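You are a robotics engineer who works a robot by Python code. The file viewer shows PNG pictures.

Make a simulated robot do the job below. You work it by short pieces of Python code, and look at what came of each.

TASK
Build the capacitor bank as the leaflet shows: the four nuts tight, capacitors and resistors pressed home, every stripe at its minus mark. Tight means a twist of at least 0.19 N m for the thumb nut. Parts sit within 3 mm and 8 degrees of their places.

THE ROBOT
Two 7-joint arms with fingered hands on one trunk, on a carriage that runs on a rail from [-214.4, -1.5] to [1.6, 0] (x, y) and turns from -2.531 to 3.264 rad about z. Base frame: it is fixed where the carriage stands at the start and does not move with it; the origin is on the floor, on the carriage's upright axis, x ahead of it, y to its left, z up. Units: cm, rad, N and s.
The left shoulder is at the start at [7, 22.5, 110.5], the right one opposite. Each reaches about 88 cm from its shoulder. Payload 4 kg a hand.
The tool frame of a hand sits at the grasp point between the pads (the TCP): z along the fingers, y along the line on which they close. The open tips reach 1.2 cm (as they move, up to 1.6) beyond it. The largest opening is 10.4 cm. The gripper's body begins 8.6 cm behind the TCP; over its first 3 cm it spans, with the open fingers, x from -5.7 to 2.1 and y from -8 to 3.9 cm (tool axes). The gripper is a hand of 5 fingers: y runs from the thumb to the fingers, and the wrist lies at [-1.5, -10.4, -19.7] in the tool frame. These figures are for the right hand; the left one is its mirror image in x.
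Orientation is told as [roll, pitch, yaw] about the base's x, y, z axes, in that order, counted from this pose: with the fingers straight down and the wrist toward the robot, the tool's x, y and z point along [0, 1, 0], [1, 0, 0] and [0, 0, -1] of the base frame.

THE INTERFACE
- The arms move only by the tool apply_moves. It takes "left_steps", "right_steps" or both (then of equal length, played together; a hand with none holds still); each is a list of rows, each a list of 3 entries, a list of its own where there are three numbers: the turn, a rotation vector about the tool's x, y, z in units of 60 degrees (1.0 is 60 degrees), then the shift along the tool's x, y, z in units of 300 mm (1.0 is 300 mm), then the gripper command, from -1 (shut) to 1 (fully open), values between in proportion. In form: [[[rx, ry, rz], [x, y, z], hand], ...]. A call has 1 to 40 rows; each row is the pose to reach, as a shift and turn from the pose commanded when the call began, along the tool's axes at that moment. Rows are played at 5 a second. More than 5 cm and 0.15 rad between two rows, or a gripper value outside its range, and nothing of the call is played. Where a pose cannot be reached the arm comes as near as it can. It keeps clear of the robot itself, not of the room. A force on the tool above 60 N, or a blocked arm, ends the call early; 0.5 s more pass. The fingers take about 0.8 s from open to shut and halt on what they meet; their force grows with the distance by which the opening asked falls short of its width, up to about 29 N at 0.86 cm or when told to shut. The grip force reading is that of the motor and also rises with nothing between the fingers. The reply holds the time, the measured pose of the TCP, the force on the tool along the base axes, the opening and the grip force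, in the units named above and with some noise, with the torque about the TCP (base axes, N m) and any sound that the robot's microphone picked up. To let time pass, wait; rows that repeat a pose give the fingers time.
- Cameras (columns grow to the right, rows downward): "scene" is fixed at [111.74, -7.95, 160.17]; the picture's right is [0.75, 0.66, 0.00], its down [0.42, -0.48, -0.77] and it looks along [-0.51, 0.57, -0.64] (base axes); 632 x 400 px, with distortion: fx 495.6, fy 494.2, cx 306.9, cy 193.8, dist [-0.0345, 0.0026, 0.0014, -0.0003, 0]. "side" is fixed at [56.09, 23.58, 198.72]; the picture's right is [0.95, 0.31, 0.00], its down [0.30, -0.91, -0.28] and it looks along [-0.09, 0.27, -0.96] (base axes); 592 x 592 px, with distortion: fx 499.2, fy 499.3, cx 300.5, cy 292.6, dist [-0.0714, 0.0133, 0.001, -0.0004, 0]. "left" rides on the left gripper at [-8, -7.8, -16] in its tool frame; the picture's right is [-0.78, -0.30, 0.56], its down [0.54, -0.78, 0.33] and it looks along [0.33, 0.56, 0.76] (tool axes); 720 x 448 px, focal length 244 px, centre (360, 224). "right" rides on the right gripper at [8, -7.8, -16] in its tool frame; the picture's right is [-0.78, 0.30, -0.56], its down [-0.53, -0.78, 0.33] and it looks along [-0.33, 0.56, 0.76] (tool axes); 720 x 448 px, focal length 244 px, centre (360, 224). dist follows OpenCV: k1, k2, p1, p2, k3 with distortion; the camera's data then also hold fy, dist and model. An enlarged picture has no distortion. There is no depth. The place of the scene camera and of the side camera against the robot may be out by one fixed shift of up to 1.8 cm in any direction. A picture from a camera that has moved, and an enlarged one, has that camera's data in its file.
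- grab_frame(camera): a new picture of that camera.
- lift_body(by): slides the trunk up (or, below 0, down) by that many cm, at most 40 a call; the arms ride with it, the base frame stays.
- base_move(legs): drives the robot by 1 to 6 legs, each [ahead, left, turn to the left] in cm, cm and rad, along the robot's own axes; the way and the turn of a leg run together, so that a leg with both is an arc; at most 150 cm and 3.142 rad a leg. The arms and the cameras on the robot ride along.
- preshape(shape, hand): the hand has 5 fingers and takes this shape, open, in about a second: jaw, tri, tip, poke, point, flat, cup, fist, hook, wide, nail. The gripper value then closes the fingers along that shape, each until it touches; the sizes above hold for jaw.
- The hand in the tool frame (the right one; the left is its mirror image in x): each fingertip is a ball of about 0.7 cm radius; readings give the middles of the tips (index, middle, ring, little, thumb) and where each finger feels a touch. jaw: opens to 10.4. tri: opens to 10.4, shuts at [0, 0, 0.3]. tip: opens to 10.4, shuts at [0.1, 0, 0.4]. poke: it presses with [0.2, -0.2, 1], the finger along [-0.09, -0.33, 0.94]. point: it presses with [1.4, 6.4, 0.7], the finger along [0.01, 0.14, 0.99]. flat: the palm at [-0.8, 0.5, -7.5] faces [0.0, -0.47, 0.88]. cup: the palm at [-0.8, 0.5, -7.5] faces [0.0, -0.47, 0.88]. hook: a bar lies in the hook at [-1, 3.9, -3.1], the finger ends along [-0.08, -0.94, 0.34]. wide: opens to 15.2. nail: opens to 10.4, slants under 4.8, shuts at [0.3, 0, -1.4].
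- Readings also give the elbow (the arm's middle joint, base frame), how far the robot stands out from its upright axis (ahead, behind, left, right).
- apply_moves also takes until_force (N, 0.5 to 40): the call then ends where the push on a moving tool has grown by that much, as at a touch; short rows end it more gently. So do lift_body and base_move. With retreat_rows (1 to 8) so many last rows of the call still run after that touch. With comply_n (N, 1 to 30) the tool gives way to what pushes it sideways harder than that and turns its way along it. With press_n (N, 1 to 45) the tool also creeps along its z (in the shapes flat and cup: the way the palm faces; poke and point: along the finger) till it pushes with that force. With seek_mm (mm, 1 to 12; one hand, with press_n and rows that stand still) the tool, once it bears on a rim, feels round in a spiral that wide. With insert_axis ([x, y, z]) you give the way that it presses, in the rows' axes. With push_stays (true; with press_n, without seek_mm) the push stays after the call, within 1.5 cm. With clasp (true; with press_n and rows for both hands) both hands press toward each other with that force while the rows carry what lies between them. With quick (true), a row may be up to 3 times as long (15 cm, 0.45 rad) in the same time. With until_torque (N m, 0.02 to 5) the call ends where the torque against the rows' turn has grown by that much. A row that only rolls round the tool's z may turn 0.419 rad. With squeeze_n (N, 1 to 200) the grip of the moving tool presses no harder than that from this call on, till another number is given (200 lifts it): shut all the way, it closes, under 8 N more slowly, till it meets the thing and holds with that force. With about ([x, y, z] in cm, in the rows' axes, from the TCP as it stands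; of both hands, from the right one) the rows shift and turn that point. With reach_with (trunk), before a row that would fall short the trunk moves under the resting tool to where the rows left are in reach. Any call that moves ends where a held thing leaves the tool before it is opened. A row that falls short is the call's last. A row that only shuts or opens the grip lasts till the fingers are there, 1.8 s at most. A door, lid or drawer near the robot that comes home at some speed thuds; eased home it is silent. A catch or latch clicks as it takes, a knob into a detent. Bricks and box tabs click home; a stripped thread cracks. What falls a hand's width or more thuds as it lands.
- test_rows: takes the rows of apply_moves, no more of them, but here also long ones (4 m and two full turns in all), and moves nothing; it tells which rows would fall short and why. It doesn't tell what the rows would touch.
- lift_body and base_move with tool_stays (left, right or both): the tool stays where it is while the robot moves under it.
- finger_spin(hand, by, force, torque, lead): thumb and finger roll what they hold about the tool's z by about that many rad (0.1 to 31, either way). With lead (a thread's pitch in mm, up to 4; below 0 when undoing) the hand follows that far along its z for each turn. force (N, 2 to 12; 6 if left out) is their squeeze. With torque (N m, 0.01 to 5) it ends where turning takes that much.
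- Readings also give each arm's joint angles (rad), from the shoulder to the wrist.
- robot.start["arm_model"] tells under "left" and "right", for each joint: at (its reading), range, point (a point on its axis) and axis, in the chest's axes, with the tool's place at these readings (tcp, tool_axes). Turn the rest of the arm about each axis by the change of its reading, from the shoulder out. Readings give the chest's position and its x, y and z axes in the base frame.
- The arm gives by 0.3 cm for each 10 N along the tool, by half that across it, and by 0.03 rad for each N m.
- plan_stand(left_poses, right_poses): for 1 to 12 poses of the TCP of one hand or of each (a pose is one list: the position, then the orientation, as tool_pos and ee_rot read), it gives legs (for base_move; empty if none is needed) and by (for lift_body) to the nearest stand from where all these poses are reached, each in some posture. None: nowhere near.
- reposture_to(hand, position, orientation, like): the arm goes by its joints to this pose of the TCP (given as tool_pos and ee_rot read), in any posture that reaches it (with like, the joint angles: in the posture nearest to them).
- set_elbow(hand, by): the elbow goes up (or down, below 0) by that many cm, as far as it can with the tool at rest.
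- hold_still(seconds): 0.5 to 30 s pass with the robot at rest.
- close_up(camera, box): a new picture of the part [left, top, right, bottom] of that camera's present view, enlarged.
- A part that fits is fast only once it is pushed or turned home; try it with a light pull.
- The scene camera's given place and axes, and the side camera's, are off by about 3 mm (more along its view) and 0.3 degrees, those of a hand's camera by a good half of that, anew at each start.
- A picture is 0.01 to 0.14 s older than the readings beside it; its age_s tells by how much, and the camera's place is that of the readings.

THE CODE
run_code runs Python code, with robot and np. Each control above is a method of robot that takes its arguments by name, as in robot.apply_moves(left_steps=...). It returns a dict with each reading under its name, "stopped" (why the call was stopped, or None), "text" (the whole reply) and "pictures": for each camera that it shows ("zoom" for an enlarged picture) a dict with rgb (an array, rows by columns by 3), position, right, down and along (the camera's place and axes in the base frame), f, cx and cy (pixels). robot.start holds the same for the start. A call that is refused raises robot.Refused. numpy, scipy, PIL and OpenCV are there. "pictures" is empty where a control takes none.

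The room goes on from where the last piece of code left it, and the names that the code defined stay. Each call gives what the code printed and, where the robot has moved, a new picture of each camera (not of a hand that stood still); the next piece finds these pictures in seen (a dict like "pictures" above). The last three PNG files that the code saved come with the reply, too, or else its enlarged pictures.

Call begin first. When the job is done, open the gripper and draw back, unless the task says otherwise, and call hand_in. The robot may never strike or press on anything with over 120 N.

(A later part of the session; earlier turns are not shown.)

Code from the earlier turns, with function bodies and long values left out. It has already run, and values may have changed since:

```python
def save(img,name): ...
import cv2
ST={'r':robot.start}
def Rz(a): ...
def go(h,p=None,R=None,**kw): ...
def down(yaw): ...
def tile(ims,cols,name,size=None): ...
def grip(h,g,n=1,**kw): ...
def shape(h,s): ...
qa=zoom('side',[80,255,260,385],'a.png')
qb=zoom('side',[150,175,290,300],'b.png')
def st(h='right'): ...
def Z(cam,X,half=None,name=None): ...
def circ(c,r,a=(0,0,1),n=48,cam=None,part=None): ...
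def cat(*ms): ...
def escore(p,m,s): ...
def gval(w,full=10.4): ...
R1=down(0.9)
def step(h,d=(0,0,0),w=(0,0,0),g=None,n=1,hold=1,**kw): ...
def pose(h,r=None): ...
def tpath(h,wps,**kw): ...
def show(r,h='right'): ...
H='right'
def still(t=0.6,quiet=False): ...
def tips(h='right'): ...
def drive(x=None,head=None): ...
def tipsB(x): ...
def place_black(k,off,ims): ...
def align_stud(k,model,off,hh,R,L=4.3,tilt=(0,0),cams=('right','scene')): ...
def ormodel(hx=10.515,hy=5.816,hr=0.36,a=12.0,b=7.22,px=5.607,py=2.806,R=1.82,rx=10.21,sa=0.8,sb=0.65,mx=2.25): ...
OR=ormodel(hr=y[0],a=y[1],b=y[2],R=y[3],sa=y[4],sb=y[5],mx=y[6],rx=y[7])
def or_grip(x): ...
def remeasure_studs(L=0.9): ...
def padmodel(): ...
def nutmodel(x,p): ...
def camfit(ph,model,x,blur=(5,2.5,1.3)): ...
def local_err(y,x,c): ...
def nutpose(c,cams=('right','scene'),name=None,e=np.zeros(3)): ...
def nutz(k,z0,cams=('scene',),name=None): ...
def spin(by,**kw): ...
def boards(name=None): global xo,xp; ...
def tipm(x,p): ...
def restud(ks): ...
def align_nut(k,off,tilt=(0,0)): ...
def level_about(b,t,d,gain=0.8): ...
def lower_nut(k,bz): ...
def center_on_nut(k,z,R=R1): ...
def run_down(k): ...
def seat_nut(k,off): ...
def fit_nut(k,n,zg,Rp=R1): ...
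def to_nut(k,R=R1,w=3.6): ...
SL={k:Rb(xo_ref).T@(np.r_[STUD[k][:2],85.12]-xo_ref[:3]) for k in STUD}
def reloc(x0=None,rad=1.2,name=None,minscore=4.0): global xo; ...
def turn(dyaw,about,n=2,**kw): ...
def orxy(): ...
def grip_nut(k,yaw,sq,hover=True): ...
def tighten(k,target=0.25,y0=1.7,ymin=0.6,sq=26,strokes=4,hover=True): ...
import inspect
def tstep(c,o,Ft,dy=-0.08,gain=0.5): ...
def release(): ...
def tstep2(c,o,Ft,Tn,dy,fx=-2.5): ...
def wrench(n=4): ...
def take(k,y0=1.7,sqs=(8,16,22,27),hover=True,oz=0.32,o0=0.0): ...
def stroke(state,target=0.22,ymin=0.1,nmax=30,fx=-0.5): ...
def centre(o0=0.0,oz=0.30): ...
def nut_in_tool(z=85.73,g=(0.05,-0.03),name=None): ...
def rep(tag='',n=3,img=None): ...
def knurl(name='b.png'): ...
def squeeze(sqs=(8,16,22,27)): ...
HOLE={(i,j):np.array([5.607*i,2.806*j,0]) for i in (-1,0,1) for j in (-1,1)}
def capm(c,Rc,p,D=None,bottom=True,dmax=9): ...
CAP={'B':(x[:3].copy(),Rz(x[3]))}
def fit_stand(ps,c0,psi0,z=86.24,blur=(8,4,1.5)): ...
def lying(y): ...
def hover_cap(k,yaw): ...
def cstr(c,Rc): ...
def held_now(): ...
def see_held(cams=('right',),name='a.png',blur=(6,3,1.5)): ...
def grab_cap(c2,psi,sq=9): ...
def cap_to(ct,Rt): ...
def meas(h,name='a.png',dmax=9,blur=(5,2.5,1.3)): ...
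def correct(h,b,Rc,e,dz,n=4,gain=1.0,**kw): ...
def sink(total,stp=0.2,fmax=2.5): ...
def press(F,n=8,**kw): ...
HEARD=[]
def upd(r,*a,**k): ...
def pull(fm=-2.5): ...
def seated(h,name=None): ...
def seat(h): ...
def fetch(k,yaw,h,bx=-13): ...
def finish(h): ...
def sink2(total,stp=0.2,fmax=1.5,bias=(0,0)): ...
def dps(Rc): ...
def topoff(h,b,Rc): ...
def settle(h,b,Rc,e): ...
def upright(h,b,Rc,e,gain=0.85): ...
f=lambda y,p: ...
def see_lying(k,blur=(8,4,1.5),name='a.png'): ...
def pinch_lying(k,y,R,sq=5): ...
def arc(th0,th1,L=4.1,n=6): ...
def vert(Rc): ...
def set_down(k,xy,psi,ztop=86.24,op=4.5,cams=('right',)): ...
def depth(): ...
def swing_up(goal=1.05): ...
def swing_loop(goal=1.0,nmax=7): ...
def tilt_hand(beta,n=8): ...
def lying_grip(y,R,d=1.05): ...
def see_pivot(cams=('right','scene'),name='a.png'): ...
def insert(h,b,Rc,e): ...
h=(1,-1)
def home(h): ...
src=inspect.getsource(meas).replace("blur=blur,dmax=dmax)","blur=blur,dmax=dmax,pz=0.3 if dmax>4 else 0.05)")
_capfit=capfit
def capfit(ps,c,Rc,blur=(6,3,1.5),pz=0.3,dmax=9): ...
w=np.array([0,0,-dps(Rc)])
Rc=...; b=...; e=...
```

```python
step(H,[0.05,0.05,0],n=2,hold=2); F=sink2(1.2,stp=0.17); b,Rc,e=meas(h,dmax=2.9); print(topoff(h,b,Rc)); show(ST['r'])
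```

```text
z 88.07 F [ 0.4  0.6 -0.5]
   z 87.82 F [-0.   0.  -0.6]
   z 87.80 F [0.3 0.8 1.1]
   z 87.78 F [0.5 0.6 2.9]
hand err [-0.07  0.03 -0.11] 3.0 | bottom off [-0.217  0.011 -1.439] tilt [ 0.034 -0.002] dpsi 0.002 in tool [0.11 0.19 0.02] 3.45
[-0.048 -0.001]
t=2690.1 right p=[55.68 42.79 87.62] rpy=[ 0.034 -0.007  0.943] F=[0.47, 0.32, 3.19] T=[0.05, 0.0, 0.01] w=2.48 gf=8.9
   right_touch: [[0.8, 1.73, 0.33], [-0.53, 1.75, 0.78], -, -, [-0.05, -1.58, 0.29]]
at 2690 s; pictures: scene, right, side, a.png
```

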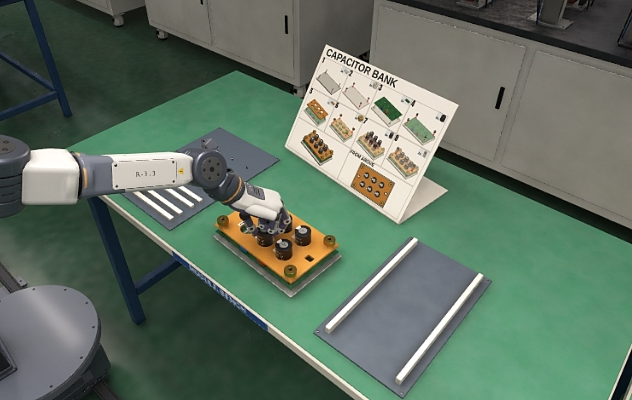

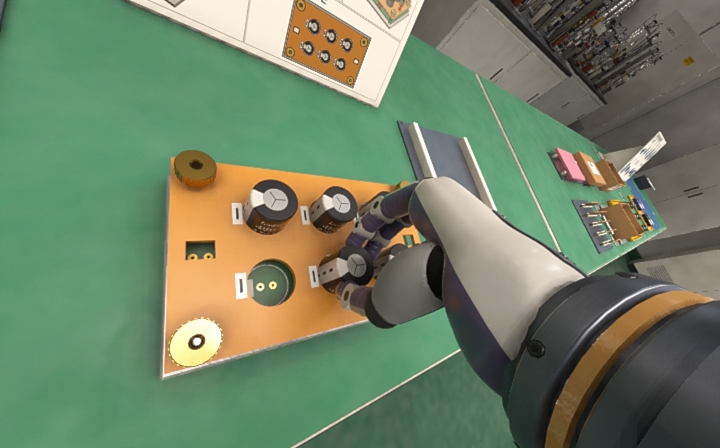

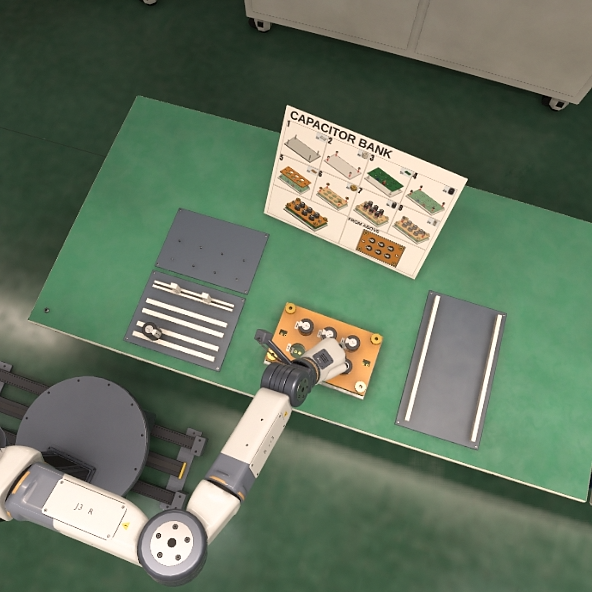

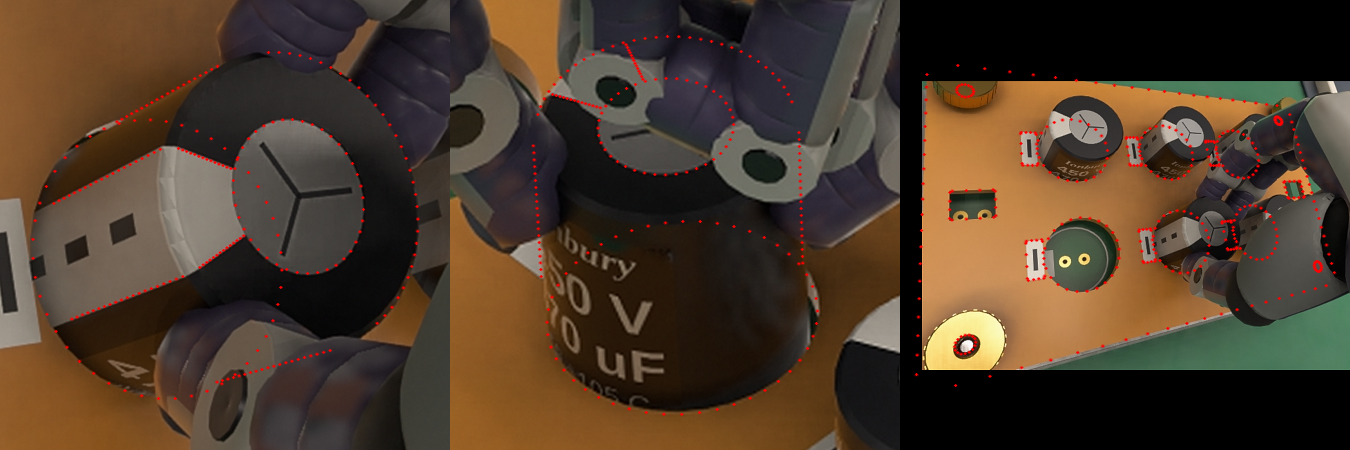

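```python
for k_ in range(3):
    step(H,[0,0,0.5],n=3,hold=2); step(H,[0.11,0,0],n=2,hold=2); b,Rc,e=meas(h,dmax=3.3,name=None)
    F=sink2(1.2,stp=0.17); b,Rc,e=meas(h,dmax=2.9); print(topoff(h,b,Rc))
    if b[0]-seat(h)[0][0]>-0.16: break
```

```text
hand err [0.07 0.02 0.09] 3.0 | bottom off [-0.1   -0.025 -1.189] tilt [0.036 0.006] dpsi 0.003 in tool [0.14 0.18 0.01] 3.52
   z 87.80 F [-0.   0.2 -0.4]
   z 87.79 F [0.7 0.5 1. ]
   z 87.78 F [0.7 0.8 2.6]
hand err [-0.03 -0.01 -0.12] 2.9 | bottom off [-0.137  0.001 -1.461] tilt [ 0.039 -0.007] dpsi 0.007 in tool [0.09 0.19 0.03] 3.48
[ 0.06  -0.036]
at 2697 s; pictures: scene, side, a.png
```

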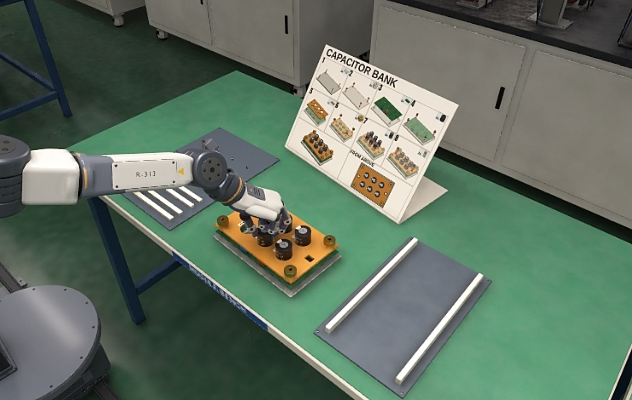

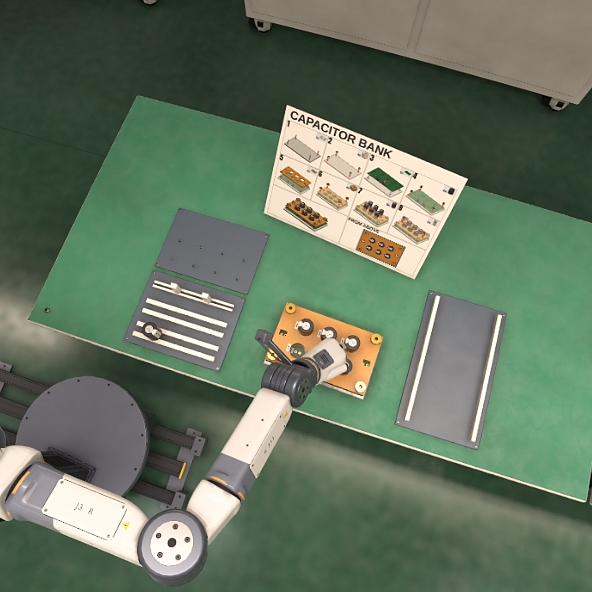

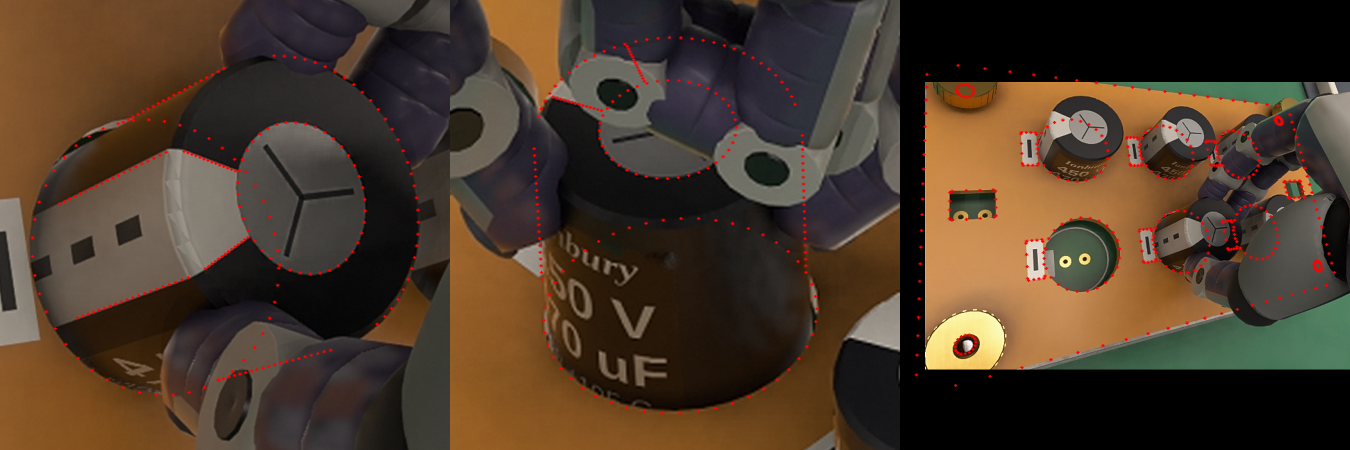

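```python
ax=(pose(H)[1].T@[0,0,-1.]).tolist(); n0=len(HEARD)
press(6,n=6,insert_axis=ax); grip(H,-1,n=3,squeeze_n=17); press(14,n=20,insert_axis=ax); b,Rc,e=meas(h,dmax=2.6); print(HEARD[n0:])
```

```text
t=2698.0 right p=[55.68 42.79 87.55] rpy=[ 0.035 -0.009  0.943] F=[0.5, 0.42, 4.29] T=[0.04, 0.01, -0.03] w=2.47 gf=9.7
   right_touch: [[0.86, 1.75, 0.42], [-0.64, 1.66, 0.75], -, -, [0.07, -1.6, 0.32]]
   >> 2702.9 heard: snap
t=2702.9 right p=[55.64 42.9  86.86] rpy=[ 0.037 -0.007  0.952] F=[0.2, -0.48, 11.35] T=[0.0, 0.0, -0.02] w=2.54 gf=17.0
   heard: snap | right_touch: [[0.81, 1.69, 0.27], [-0.7, 1.52, 0.58], -, -, [-0.04, -1.59, 0.3]]
hand err [ 0.03 -0.03 -0.01] 3.0 | bottom off [-0.184  0.037 -2.05 ] tilt [ 0.032 -0.   ] dpsi 0.008 in tool [ 0.13  0.17 -0.17] 3.29
[(2702.9, 'heard: snap')]
at 2703 s; pictures: scene, right, side, a.png
```

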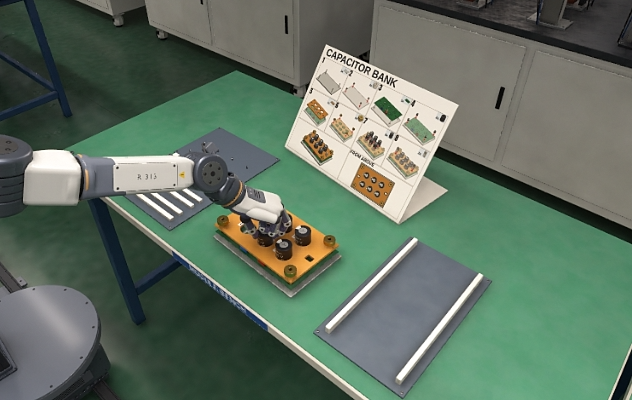

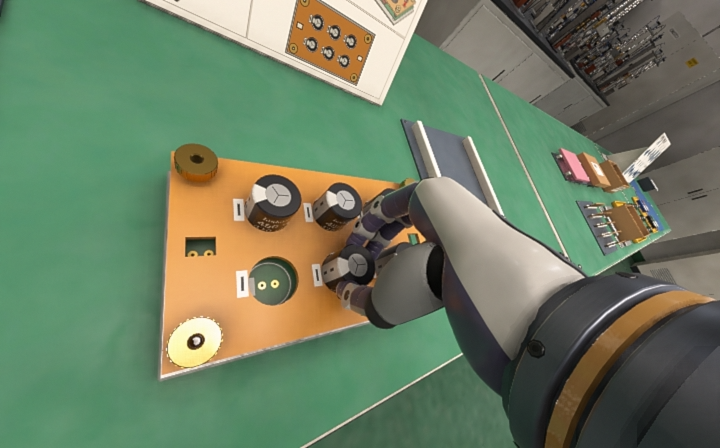

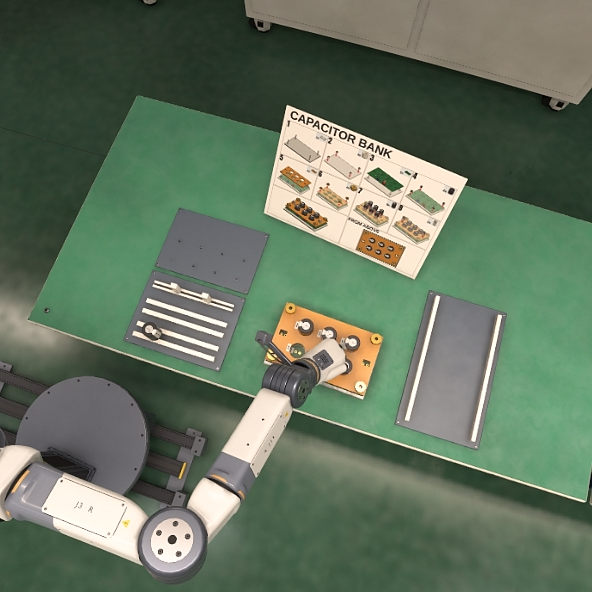

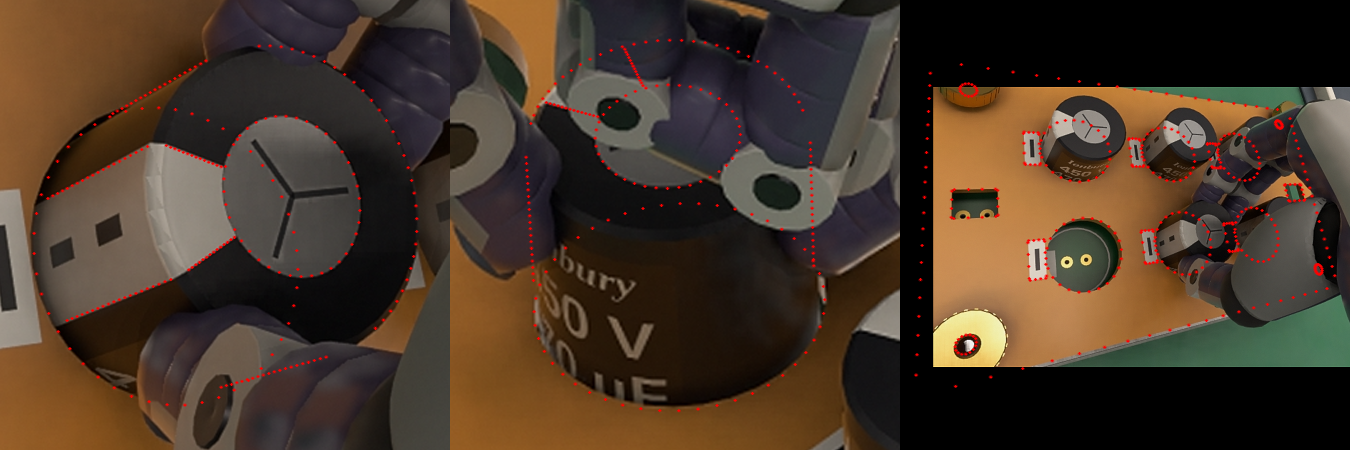

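```python
finish(h); drive(-35,1.5)
GO=np.array([0,-0.08,-0.75])
tpath(H,[([20,42,95],down(1.6))],quiet=True); st()
c2,psi,s,im=hover_cap('F',2.4); assert s>4 and np.linalg.norm(c2-CAP['F'][0])<0.5
grab_cap(c2,psi); step(H,[0,0,1.0],n=4); c,Rc,s=see_held(); st()
p,R=pose(H); r=tpath(H,[(c+Rz(-1.25)@(p-c),Rz(-1.25)@R)],quiet=True,astep=0.08); st()
im=set_down('F',CAP['F'][0][:2],psi-2.5); st()
```

```text
pull 12 [-2.   1.3 -4.4]
hand err [ 0.14 -0.08  0.12] 2.9 | bottom off [-0.166 -0.015 -1.983] tilt [0.059 0.   ] dpsi 0.001 in tool [ 0.12  0.2  -0.04] 3.32
base [-29.06   -0.26    1.499] None
holder [55.76  45.89  -0.038] 4.37
(0, -1) top off [0.16 0.01 2.96] z 87.06 tilt [0.04  0.007] dpsi -0.002 5.9
base [-34.7   -0.12   1.5 ] None
   q [1.018, 1.728, -1.218, 1.852, 1.564, -0.717, 0.054] elbow [21.81, 0.48, 121.24] chest [-34.77, -0.16, 118.93]
F seen [0.04 0.14 0.  ] psi -0.133 5.45
  off [0.02 0.03 0.02] 5.1
t=2734.6 right p=[16.01 37.02 85.54] rpy=[0.004 0.    2.4  ] F=[0.2, -0.01, 0.15] T=[0.01, 0.01, -0.01] w=2.76 gf=8.4
   right_touch: [[0.61, 1.6, 0.42], [-0.69, 1.57, 0.44], -, -, [-0.01, -1.71, 0.27]]
held top [16.11 37.08 87.07] tilt [0.006 0.018] psi -0.134 in tool [-0.04  0.12 -0.58] 4.74
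   q [0.993, 1.658, -1.422, 1.696, 2.248, -0.808, -1.255] elbow [22.14, 1.87, 119.76] chest [-34.79, -0.19, 118.93]
   q [0.962, 1.744, -1.468, 2.136, 0.684, -0.737, 1.239] elbow [21.48, -0.31, 120.89] chest [-34.98, -0.23, 118.73]
held top [15.91 36.95 87.32] tilt [-0.007  0.008] psi -2.628 in tool [-0.03  0.1  -0.58] 4.61
   z 86.08 F [-0.2  0.  -0.6] 
   z 85.73 F [ 0.2 -0.2 -0.5] 
   z 85.72 F [-0.2 -0.3 -0.6] 
   z 85.71 F [-0.2  0.6  0.4] 
held top [16.06 36.87 86.32] tilt [ 0.006 -0.004] psi -2.626 in tool [-0.04  0.09 -0.61] 4.67
F stands at [15.89 36.92 86.24] -2.63 5.4
   q [1.07, 1.395, -1.363, 2.061, 0.878, -1.798, 2.274] elbow [21.41, 9.85, 115.2] chest [-34.99, -0.25, 118.78]
at 2751 s; pictures: scene, right, left, side, b.png, a.png
```

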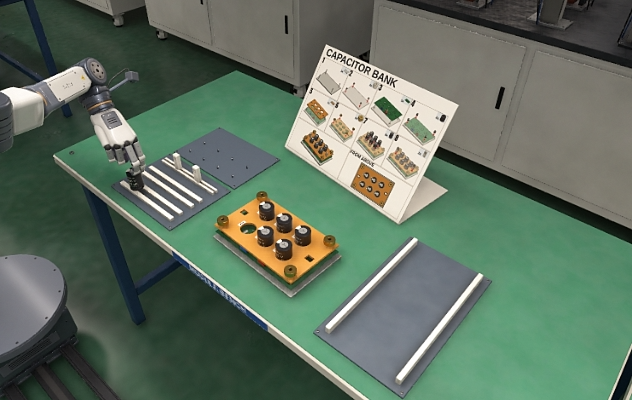

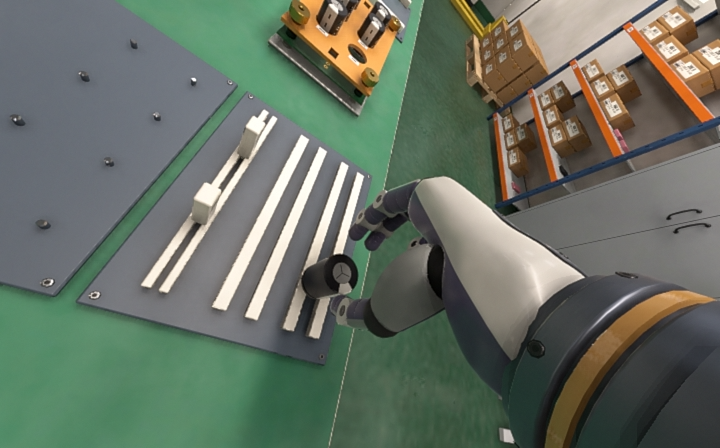

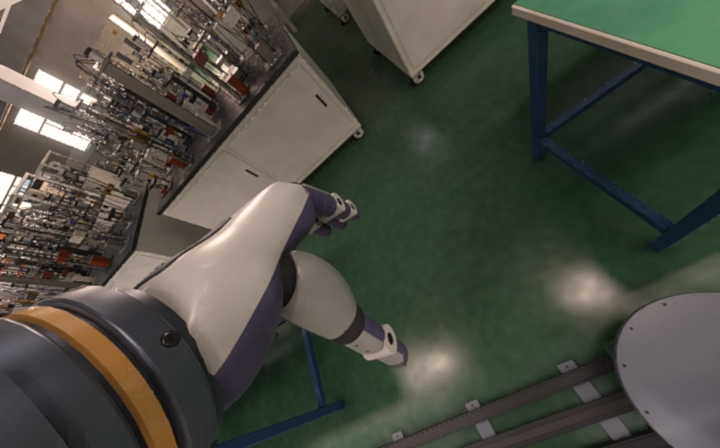

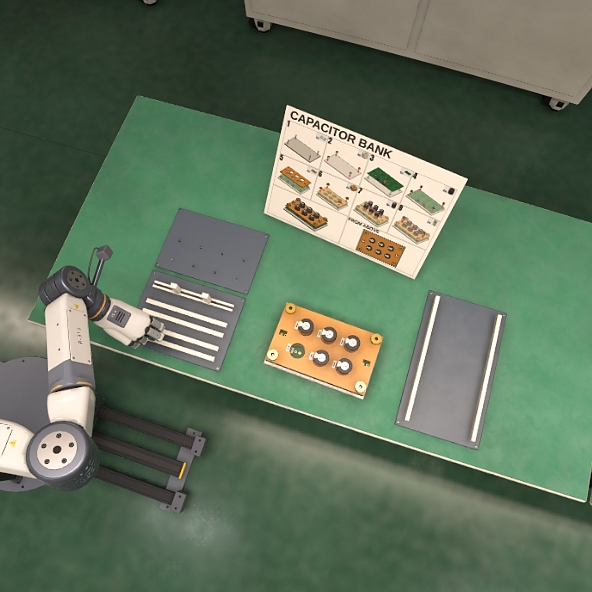

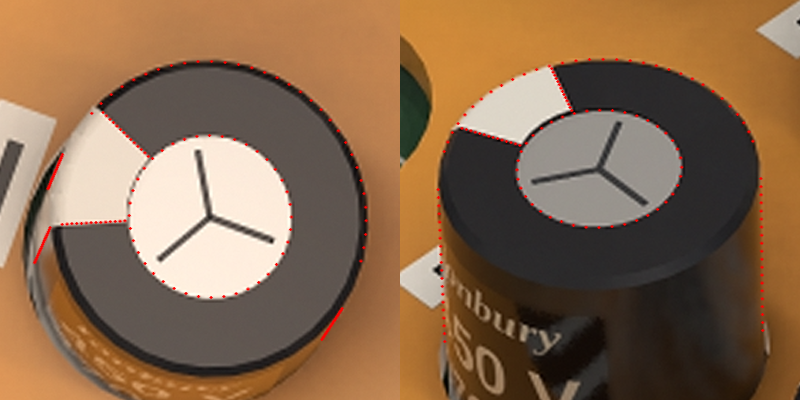

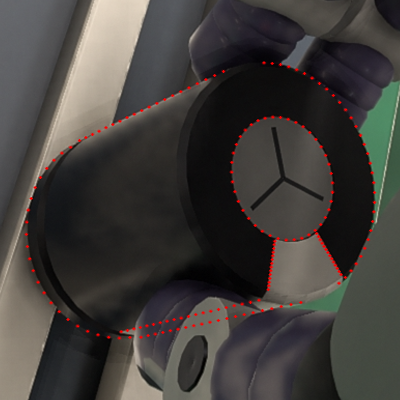

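```python
step(H,[0,0,3],n=3)
h=(-1,-1); b,Rc,e=fetch('F',1.38,h); st(); b,Rc,e=insert(h,b,Rc,e)
```

```text
F seen [-0.04  0.05  0.  ] psi -2.644 5.49
  off [ 0.04 -0.   -0.03] 5.1
t=2761.3 right p=[15.9  36.99 85.45] rpy=[-0.005 -0.001  1.38 ] F=[0.06, 0.02, 0.19] T=[0.05, 0.04, 0.01] w=2.73 gf=9.1
   right_touch: [[0.59, 1.46, 0.44], [-0.67, 1.51, 0.37], -, -, [0.13, -1.81, 0.21]]
load [ 0.05  0.11 -0.55]
held top [16.02 37.03 94.7 ] tilt [0.01  0.015] psi -2.662 in tool [-0.02  0.04 -0.65] 5.23
holder [55.761 45.891 -0.038] 4.38
base [-13.23    0.      1.498] None
held top [50.2  43.34 93.41] tilt [0.009 0.   ] psi 3.114 in tool [-0.1   0.08 -0.63] 5.0
hand err [-0.06  0.07  0.  ] 2.6 | bottom off [-0.028  0.067  1.289] tilt [-0.007 -0.002] dpsi -0.014 in tool [-0.05  0.05 -0.66] 3.53
hand err [-0.11  0.04 -0.04] 2.6 | bottom off [0.017 0.037 0.425] tilt [-0.014 -0.004] dpsi -0.004 in tool [ 0.    0.   -0.76] 3.41
   q [0.974, 1.599, -1.3, 1.723, 0.918, -0.843, 1.086] elbow [44.23, 3.91, 118.59] chest [-13.11, -0.18, 118.69]
   z 88.77 F [-0.2  0.1 -0.5]
   z 88.15 F [-0.1  0.2 -0.4]
   z 88.13 F [-0.1  0.3 -0.6]
   z 87.64 F [ 0.1  0.2 -0.5]
   z 87.64 F [ 0.2  0.2 -0.4]
   z 87.19 F [-0.1 -0.  -0.5]
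hand err [-0.1   0.02  0.06] 2.4 | bottom off [-0.261 -0.001 -1.007] tilt [ 0.043 -0.003] dpsi 0.015 in tool [-0.03  0.01 -0.81] 3.48
   top off [-0.04 -0.02] tilt [ 0.021 -0.003] w 2.64
   z 87.17 F [ 0.1  0.1 -0.8]
   z 87.16 F [ 0.1 -0.   0.2]
   z 86.66 F [ 0.1 -0.2  2. ]
hand err [-0.03  0.12  0.13] 2.3 | bottom off [-0.139  0.008 -1.478] tilt [0.019 0.004] dpsi -0.001 in tool [-0.    0.02 -0.81] 3.53
   top off [-0.05  0.03]
at 2788 s; pictures: scene, right, left, side, a.png
```

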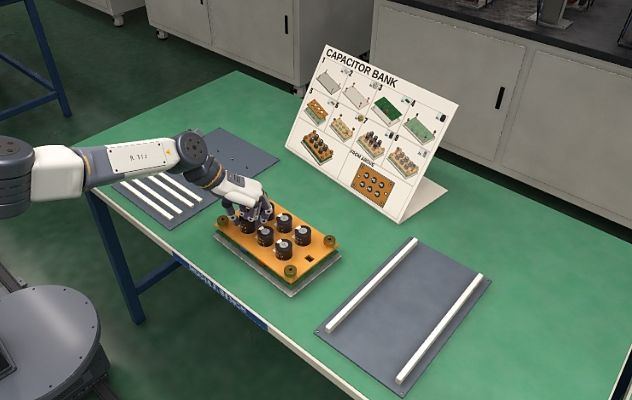

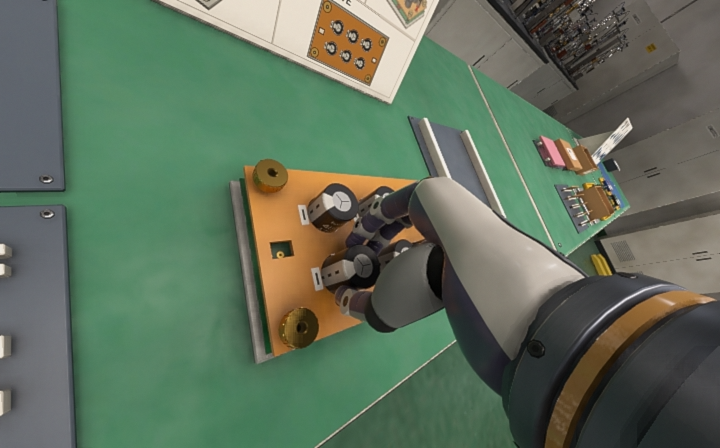

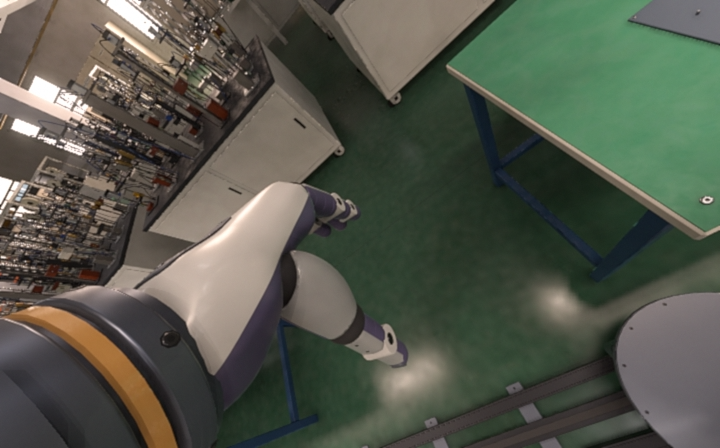

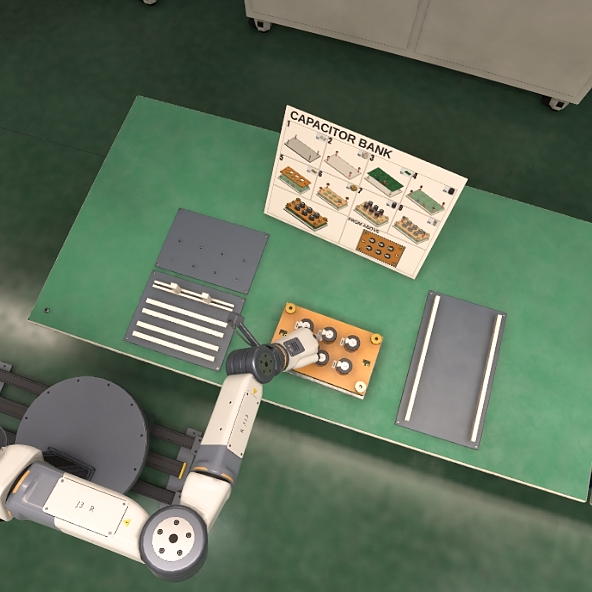

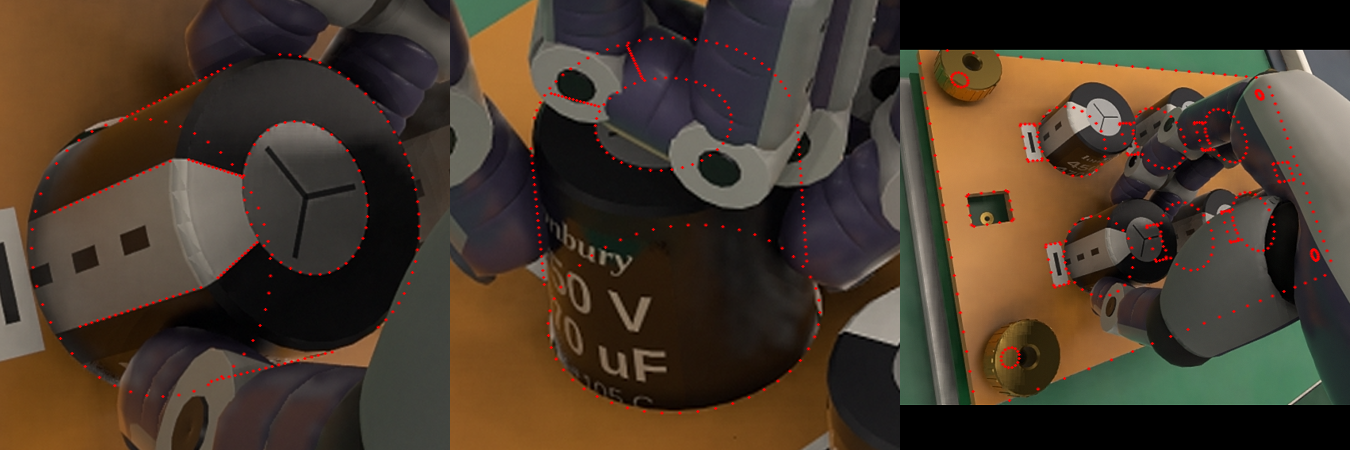

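```python
home(h)
def finish(h):
    F=pull(-1.5); step(H,[0,0,-0.25],hold=2)
    grip(H,gval(4.0),n=5); step(H,[0,0,7],n=7)
    tpath(H,[([50,56,97],R1)],quiet=True); drive(-29,1.5); reloc(minscore=3)
finish(h); ims=[]
for hh in HOLE: ims+=seated(hh)[:1]
tile(ims,3,'b.png',size=0.7)
```

```text
>> 2793.2 heard: snap
t=2793.2 right p=[50.07 43.2  86.11] rpy=[-0.006 -0.015  0.862] F=[0.63, -0.42, 12.05] T=[-0.05, 0.04, 0.04] w=2.54 gf=22.0
   heard: snap | right_touch: [[0.69, 1.43, 0.38], [-0.79, 1.45, 0.43], -, -, [-0.02, -1.87, 0.28]]
hand err [-0.04  0.05  0.01] 2.3 | bottom off [-0.158 -0.02  -2.07 ] tilt [0.029 0.008] dpsi -0.003 in tool [-0.02  0.07 -0.88] 3.27
pull 11 [ 2.2  2.3 -2.9]
base [-29.08   -0.33    1.502] None
holder [55.761 45.889 -0.038] 4.16
(-1, -1) top off [0.   0.04 2.91] z 87.01 tilt [0.002 0.011] dpsi -0.007 6.1
(-1, 1) top off [-0.    0.03  2.92] z 87.02 tilt [0.004 0.012] dpsi -0.008 6.1
(0, -1) top off [0.15 0.03 2.96] z 87.06 tilt [0.038 0.01 ] dpsi -0.004 5.9
(0, 1) top off [0.02 0.02 2.93] z 87.03 tilt [-0.006  0.009] dpsi -0.017 5.8
(1, -1) top off [0.05 0.03 2.91] z 87.01 tilt [0.006 0.012] dpsi -0.004 5.9
(1, 1) top off [0.03 0.02 2.94] z 87.04 tilt [0.002 0.012] dpsi -0.008 5.8
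at 2810 s; pictures: scene, right, left, side, a.png, b.png
```

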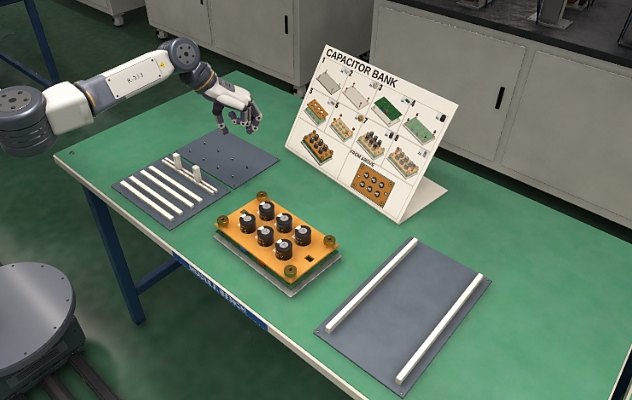

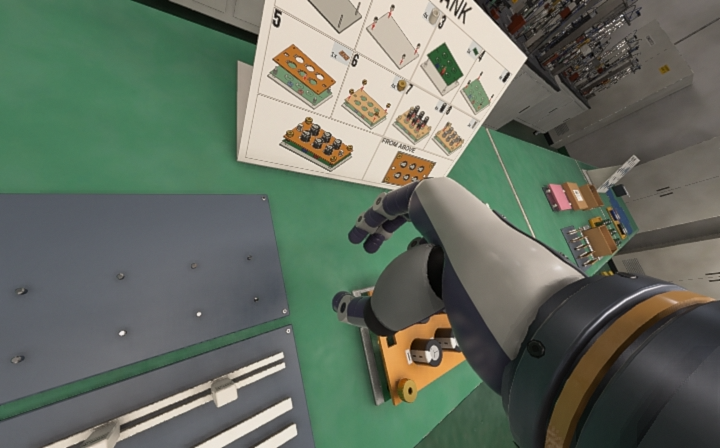

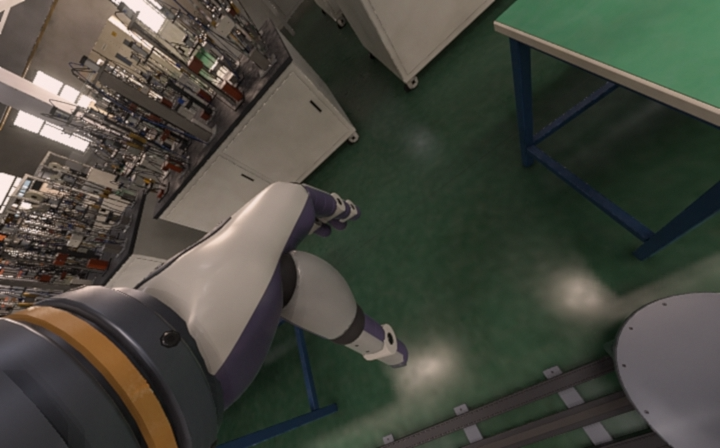

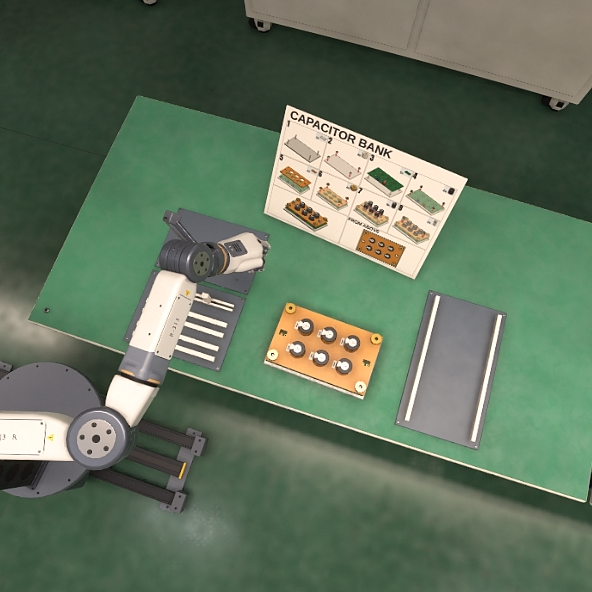

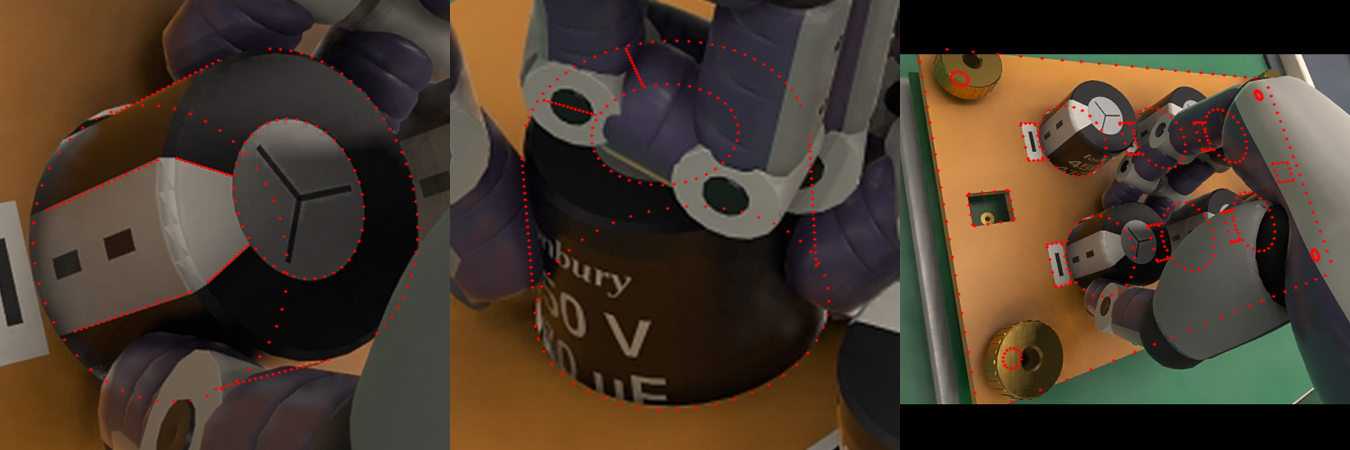

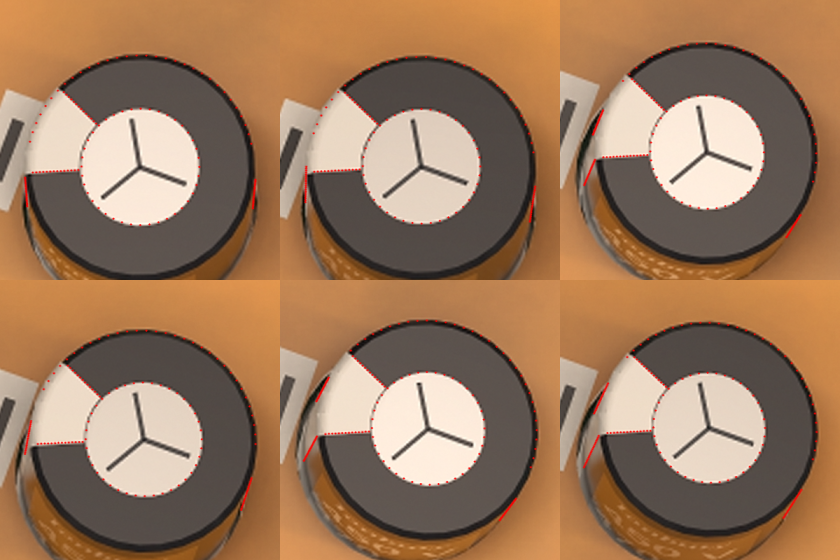

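```python
drive(-13,1.5); shape(H,'poke'); still(1.0); print(tips()[0])
def poke(xy,ztop,F=16,yaw=0.9):
    R=down(yaw); t=np.r_[xy,ztop]-R@[0.2,-0.05,1.03]; p,Rr=pose(H)
    r=tpath(H,[([p[0],p[1],max(p[2],94)],Rr),([t[0],t[1],94],R),(t+[0,0,1.2],R)],quiet=True); assert not r['stopped']
    r=go(H,t-[0,0,0.4],R,step=0.25,until_force=2,quiet=True); ax=(pose(H)[1].T@[0,0,-1.]).tolist()
    r=press(F,n=20,insert_axis=ax); q=Z('scene',np.r_[xy,ztop],30); step(H,[0,0,2.0],n=8); step(H,[0,0,4],n=4); return q
h=(0,-1); q=poke(seat(h)[0][:2]+[-0.35,0],87.05); save(q['rgb'],'a.png')
tpath(H,[([40,58,97],R1)],quiet=True); drive(-27,1.5); reloc(minscore=3); seated(h,'b.png')
```

```text
base [-12.87    0.03    1.501] None
t=2814.9 right p=[50.01 56.14 96.93] rpy=[-0.001 -0.003  0.898] F=[0.12, 0.05, 0.16] T=[-0.02, 0.0, -0.03] w=0.0 gf=0.0
[0.25 0.06 0.32]
t=2819.9 right p=[55.48 42.96 88.35] rpy=[-0.001 -0.003  0.898] F=[0.4, 0.6, -0.3] T=[0.02, 0.0, -0.01] w=0.0 gf=0.1
   STOPPED: stopped in row 7 (right hand): the force on the tool changed by as much as was asked; the commanded pose now lies on the row's line, as far along as the tool got
t=2824.0 right p=[55.33 42.96 88.23] rpy=[ 0.008 -0.009  0.9  ] F=[0.46, 0.29, 14.89] T=[0.07, 0.03, 0.04] w=0.0 gf=0.2
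   right_touch: [[0.48, 0.44, 1.13], -, -, -, -]
base [-27.01  -0.27   1.5 ] None
holder [55.801 46.255 -0.036] 3.31
(0, -1) top off [-0.03 -0.31  2.93] z 87.03 tilt [-0.003  0.02 ] dpsi -0.013 6.0
at 2832 s; pictures: scene, right, left, side, a.png, b.png
```

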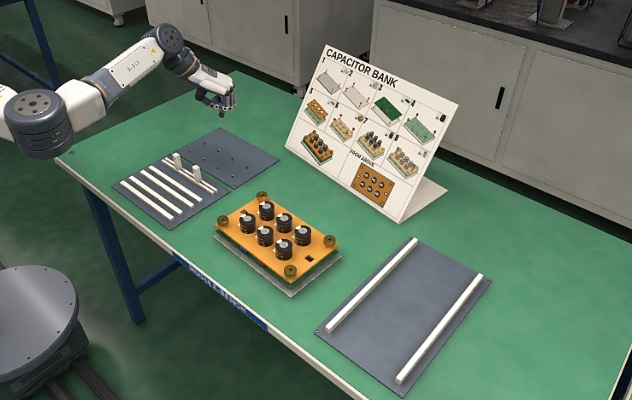

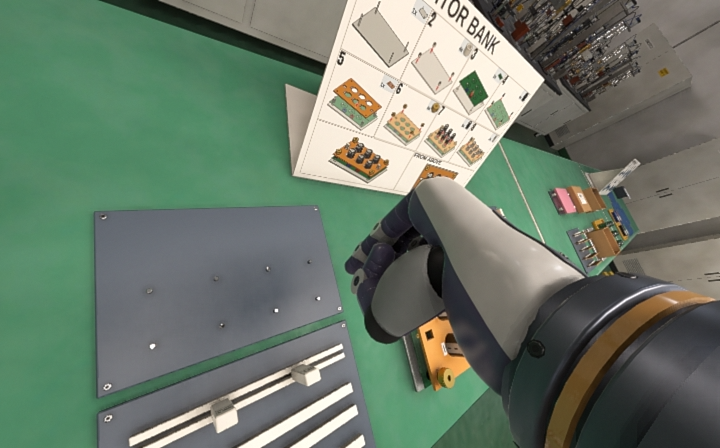

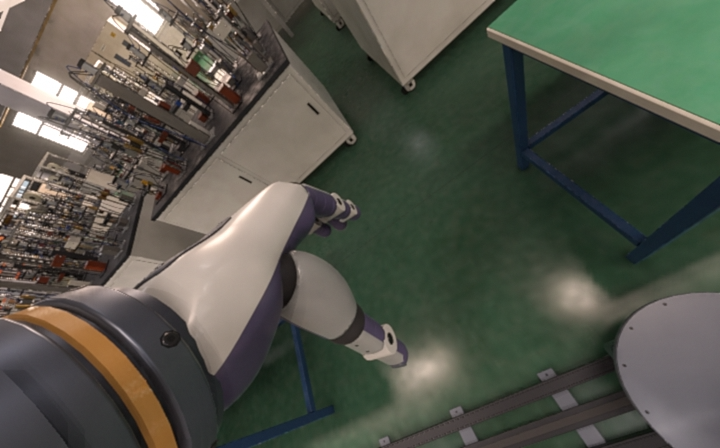

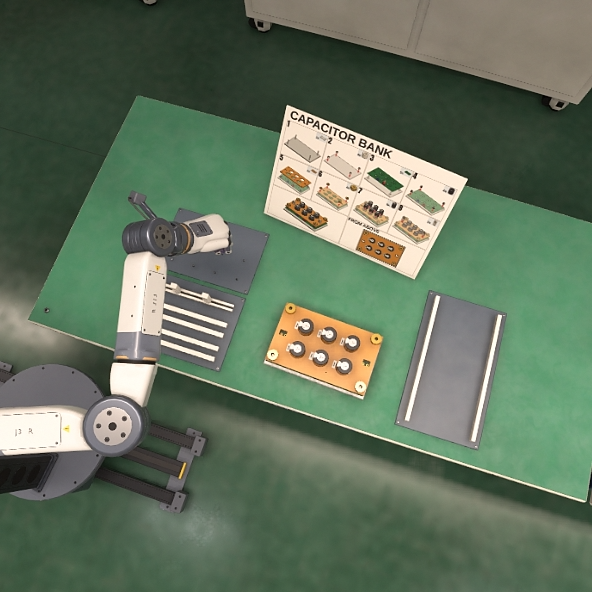

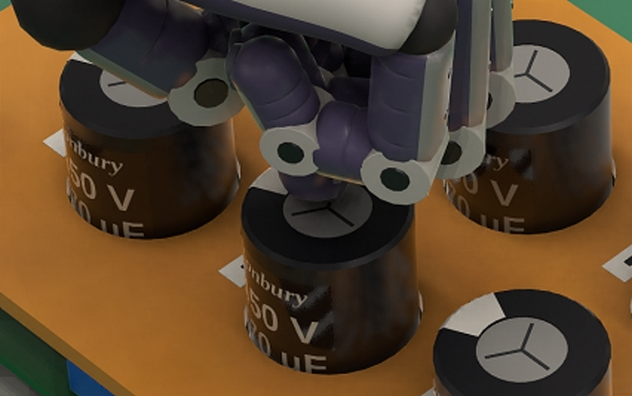

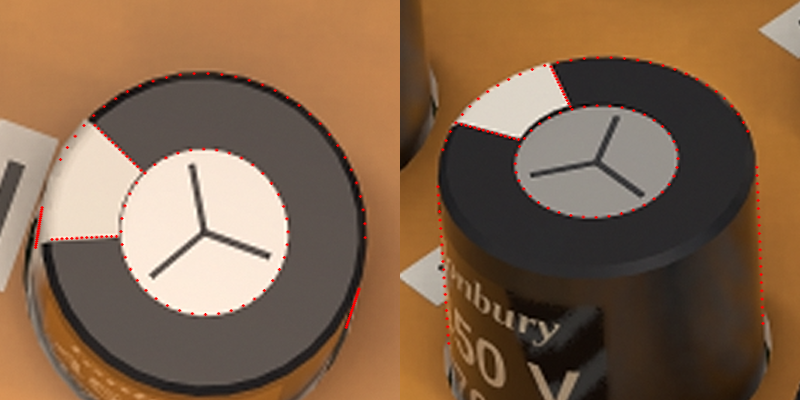

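```python
P_,T_=OR; keep=np.ones(len(P_),bool)
for hh in HOLE: keep&=np.abs(np.linalg.norm(P_[:,:2]-HOLE[hh][:2],axis=1)-1.825)>0.06
for kk in SL: keep&=np.linalg.norm(P_[:,:2]-SL[kk][:2],axis=1)>0.6
OR_old=OR; OR=cat((P_[keep],T_[keep]),*[circ(HOLE[hh]+[0.07,-0.03,2.925],0.894,n=24) for hh in HOLE]); print(len(OR[0]))
xo=np.array([55.748,45.903,84.1,0,0,-0.038]); reloc(rad=0.3,minscore=3,name='c.png')
for hh in HOLE: seated(hh)
shape(H,'tip'); grip(H,gval(3.0),n=5)
tpath(H,[([48,60,98],down(1.3))],quiet=True)
qa=Z('side',[21.3,48.8,83.5],28); qb=Z('scene',[21.3,48.8,83.5],28); tile([qa['rgb'],cv2.resize(qb['rgb'],(935,592))],2,'a.png')
ql=Z('side',[45,79,88],45); qm=Z('side',[63,76,88],45); qn=Z('scene',[62,79,92],45); tile([ql['rgb'],cv2.resize(qn['rgb'],(935,592))],2,'b.png')
```

```text
340
holder [55.752 45.897 -0.038] 5.74
(-1, -1) top off [0.02 0.03 2.91] z 87.01 tilt [0.002 0.012] dpsi -0.006 6.1
(-1, 1) top off [0.01 0.02 2.92] z 87.02 tilt [0.004 0.012] dpsi -0.008 6.1
(0, -1) top off [0.02 0.05 2.93] z 87.03 tilt [-0.003  0.023] dpsi -0.010 5.9
(0, 1) top off [0.02 0.02 2.92] z 87.02 tilt [-0.006  0.012] dpsi -0.016 5.8
(1, -1) top off [0.06 0.03 2.91] z 87.01 tilt [0.006 0.012] dpsi -0.004 5.9
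(1, 1) top off [0.04 0.02 2.94] z 87.04 tilt [0.003 0.012] dpsi -0.007 5.8
right hand would fall short: row 5, 6 (row 5: the arm is stretched; short by 1.1 cm and 0.017 rad; no clear posture reaches the last pose from here; it does with the tool turned by [0.506, -0.14, 0.0] rad about the base axes; with reach_with the robot looks for a place from which the rows are in reach)
right fingertips at the last pose, as now bent (base frame): [[48.6, 62.0, 97.8], [48.8, 59.4, 103.0], [50.2, 58.6, 103.7], [51.2, 58.2, 104.4], [47.4, 57.8, 97.9]]
Traceback (most recent call last):
  File "code192", line 8, in <module>
    tpath(H,[([48,60,98],down(1.3))],quiet=True)
    ~~~~~^^^^^^^^^^^^^^^^^^^^^^^^^^^^^^^^^^^^^^^
  File "code24", line 43, in tpath
    if not path(h,wps,test=True,quiet=True): raise RuntimeError('unreachable')
                                             ^^^^^^^^^^^^^^^^^^^^^^^^^^^^^^^^^
RuntimeError: unreachable
at 2835 s; pictures: scene, right, side, c.png
```

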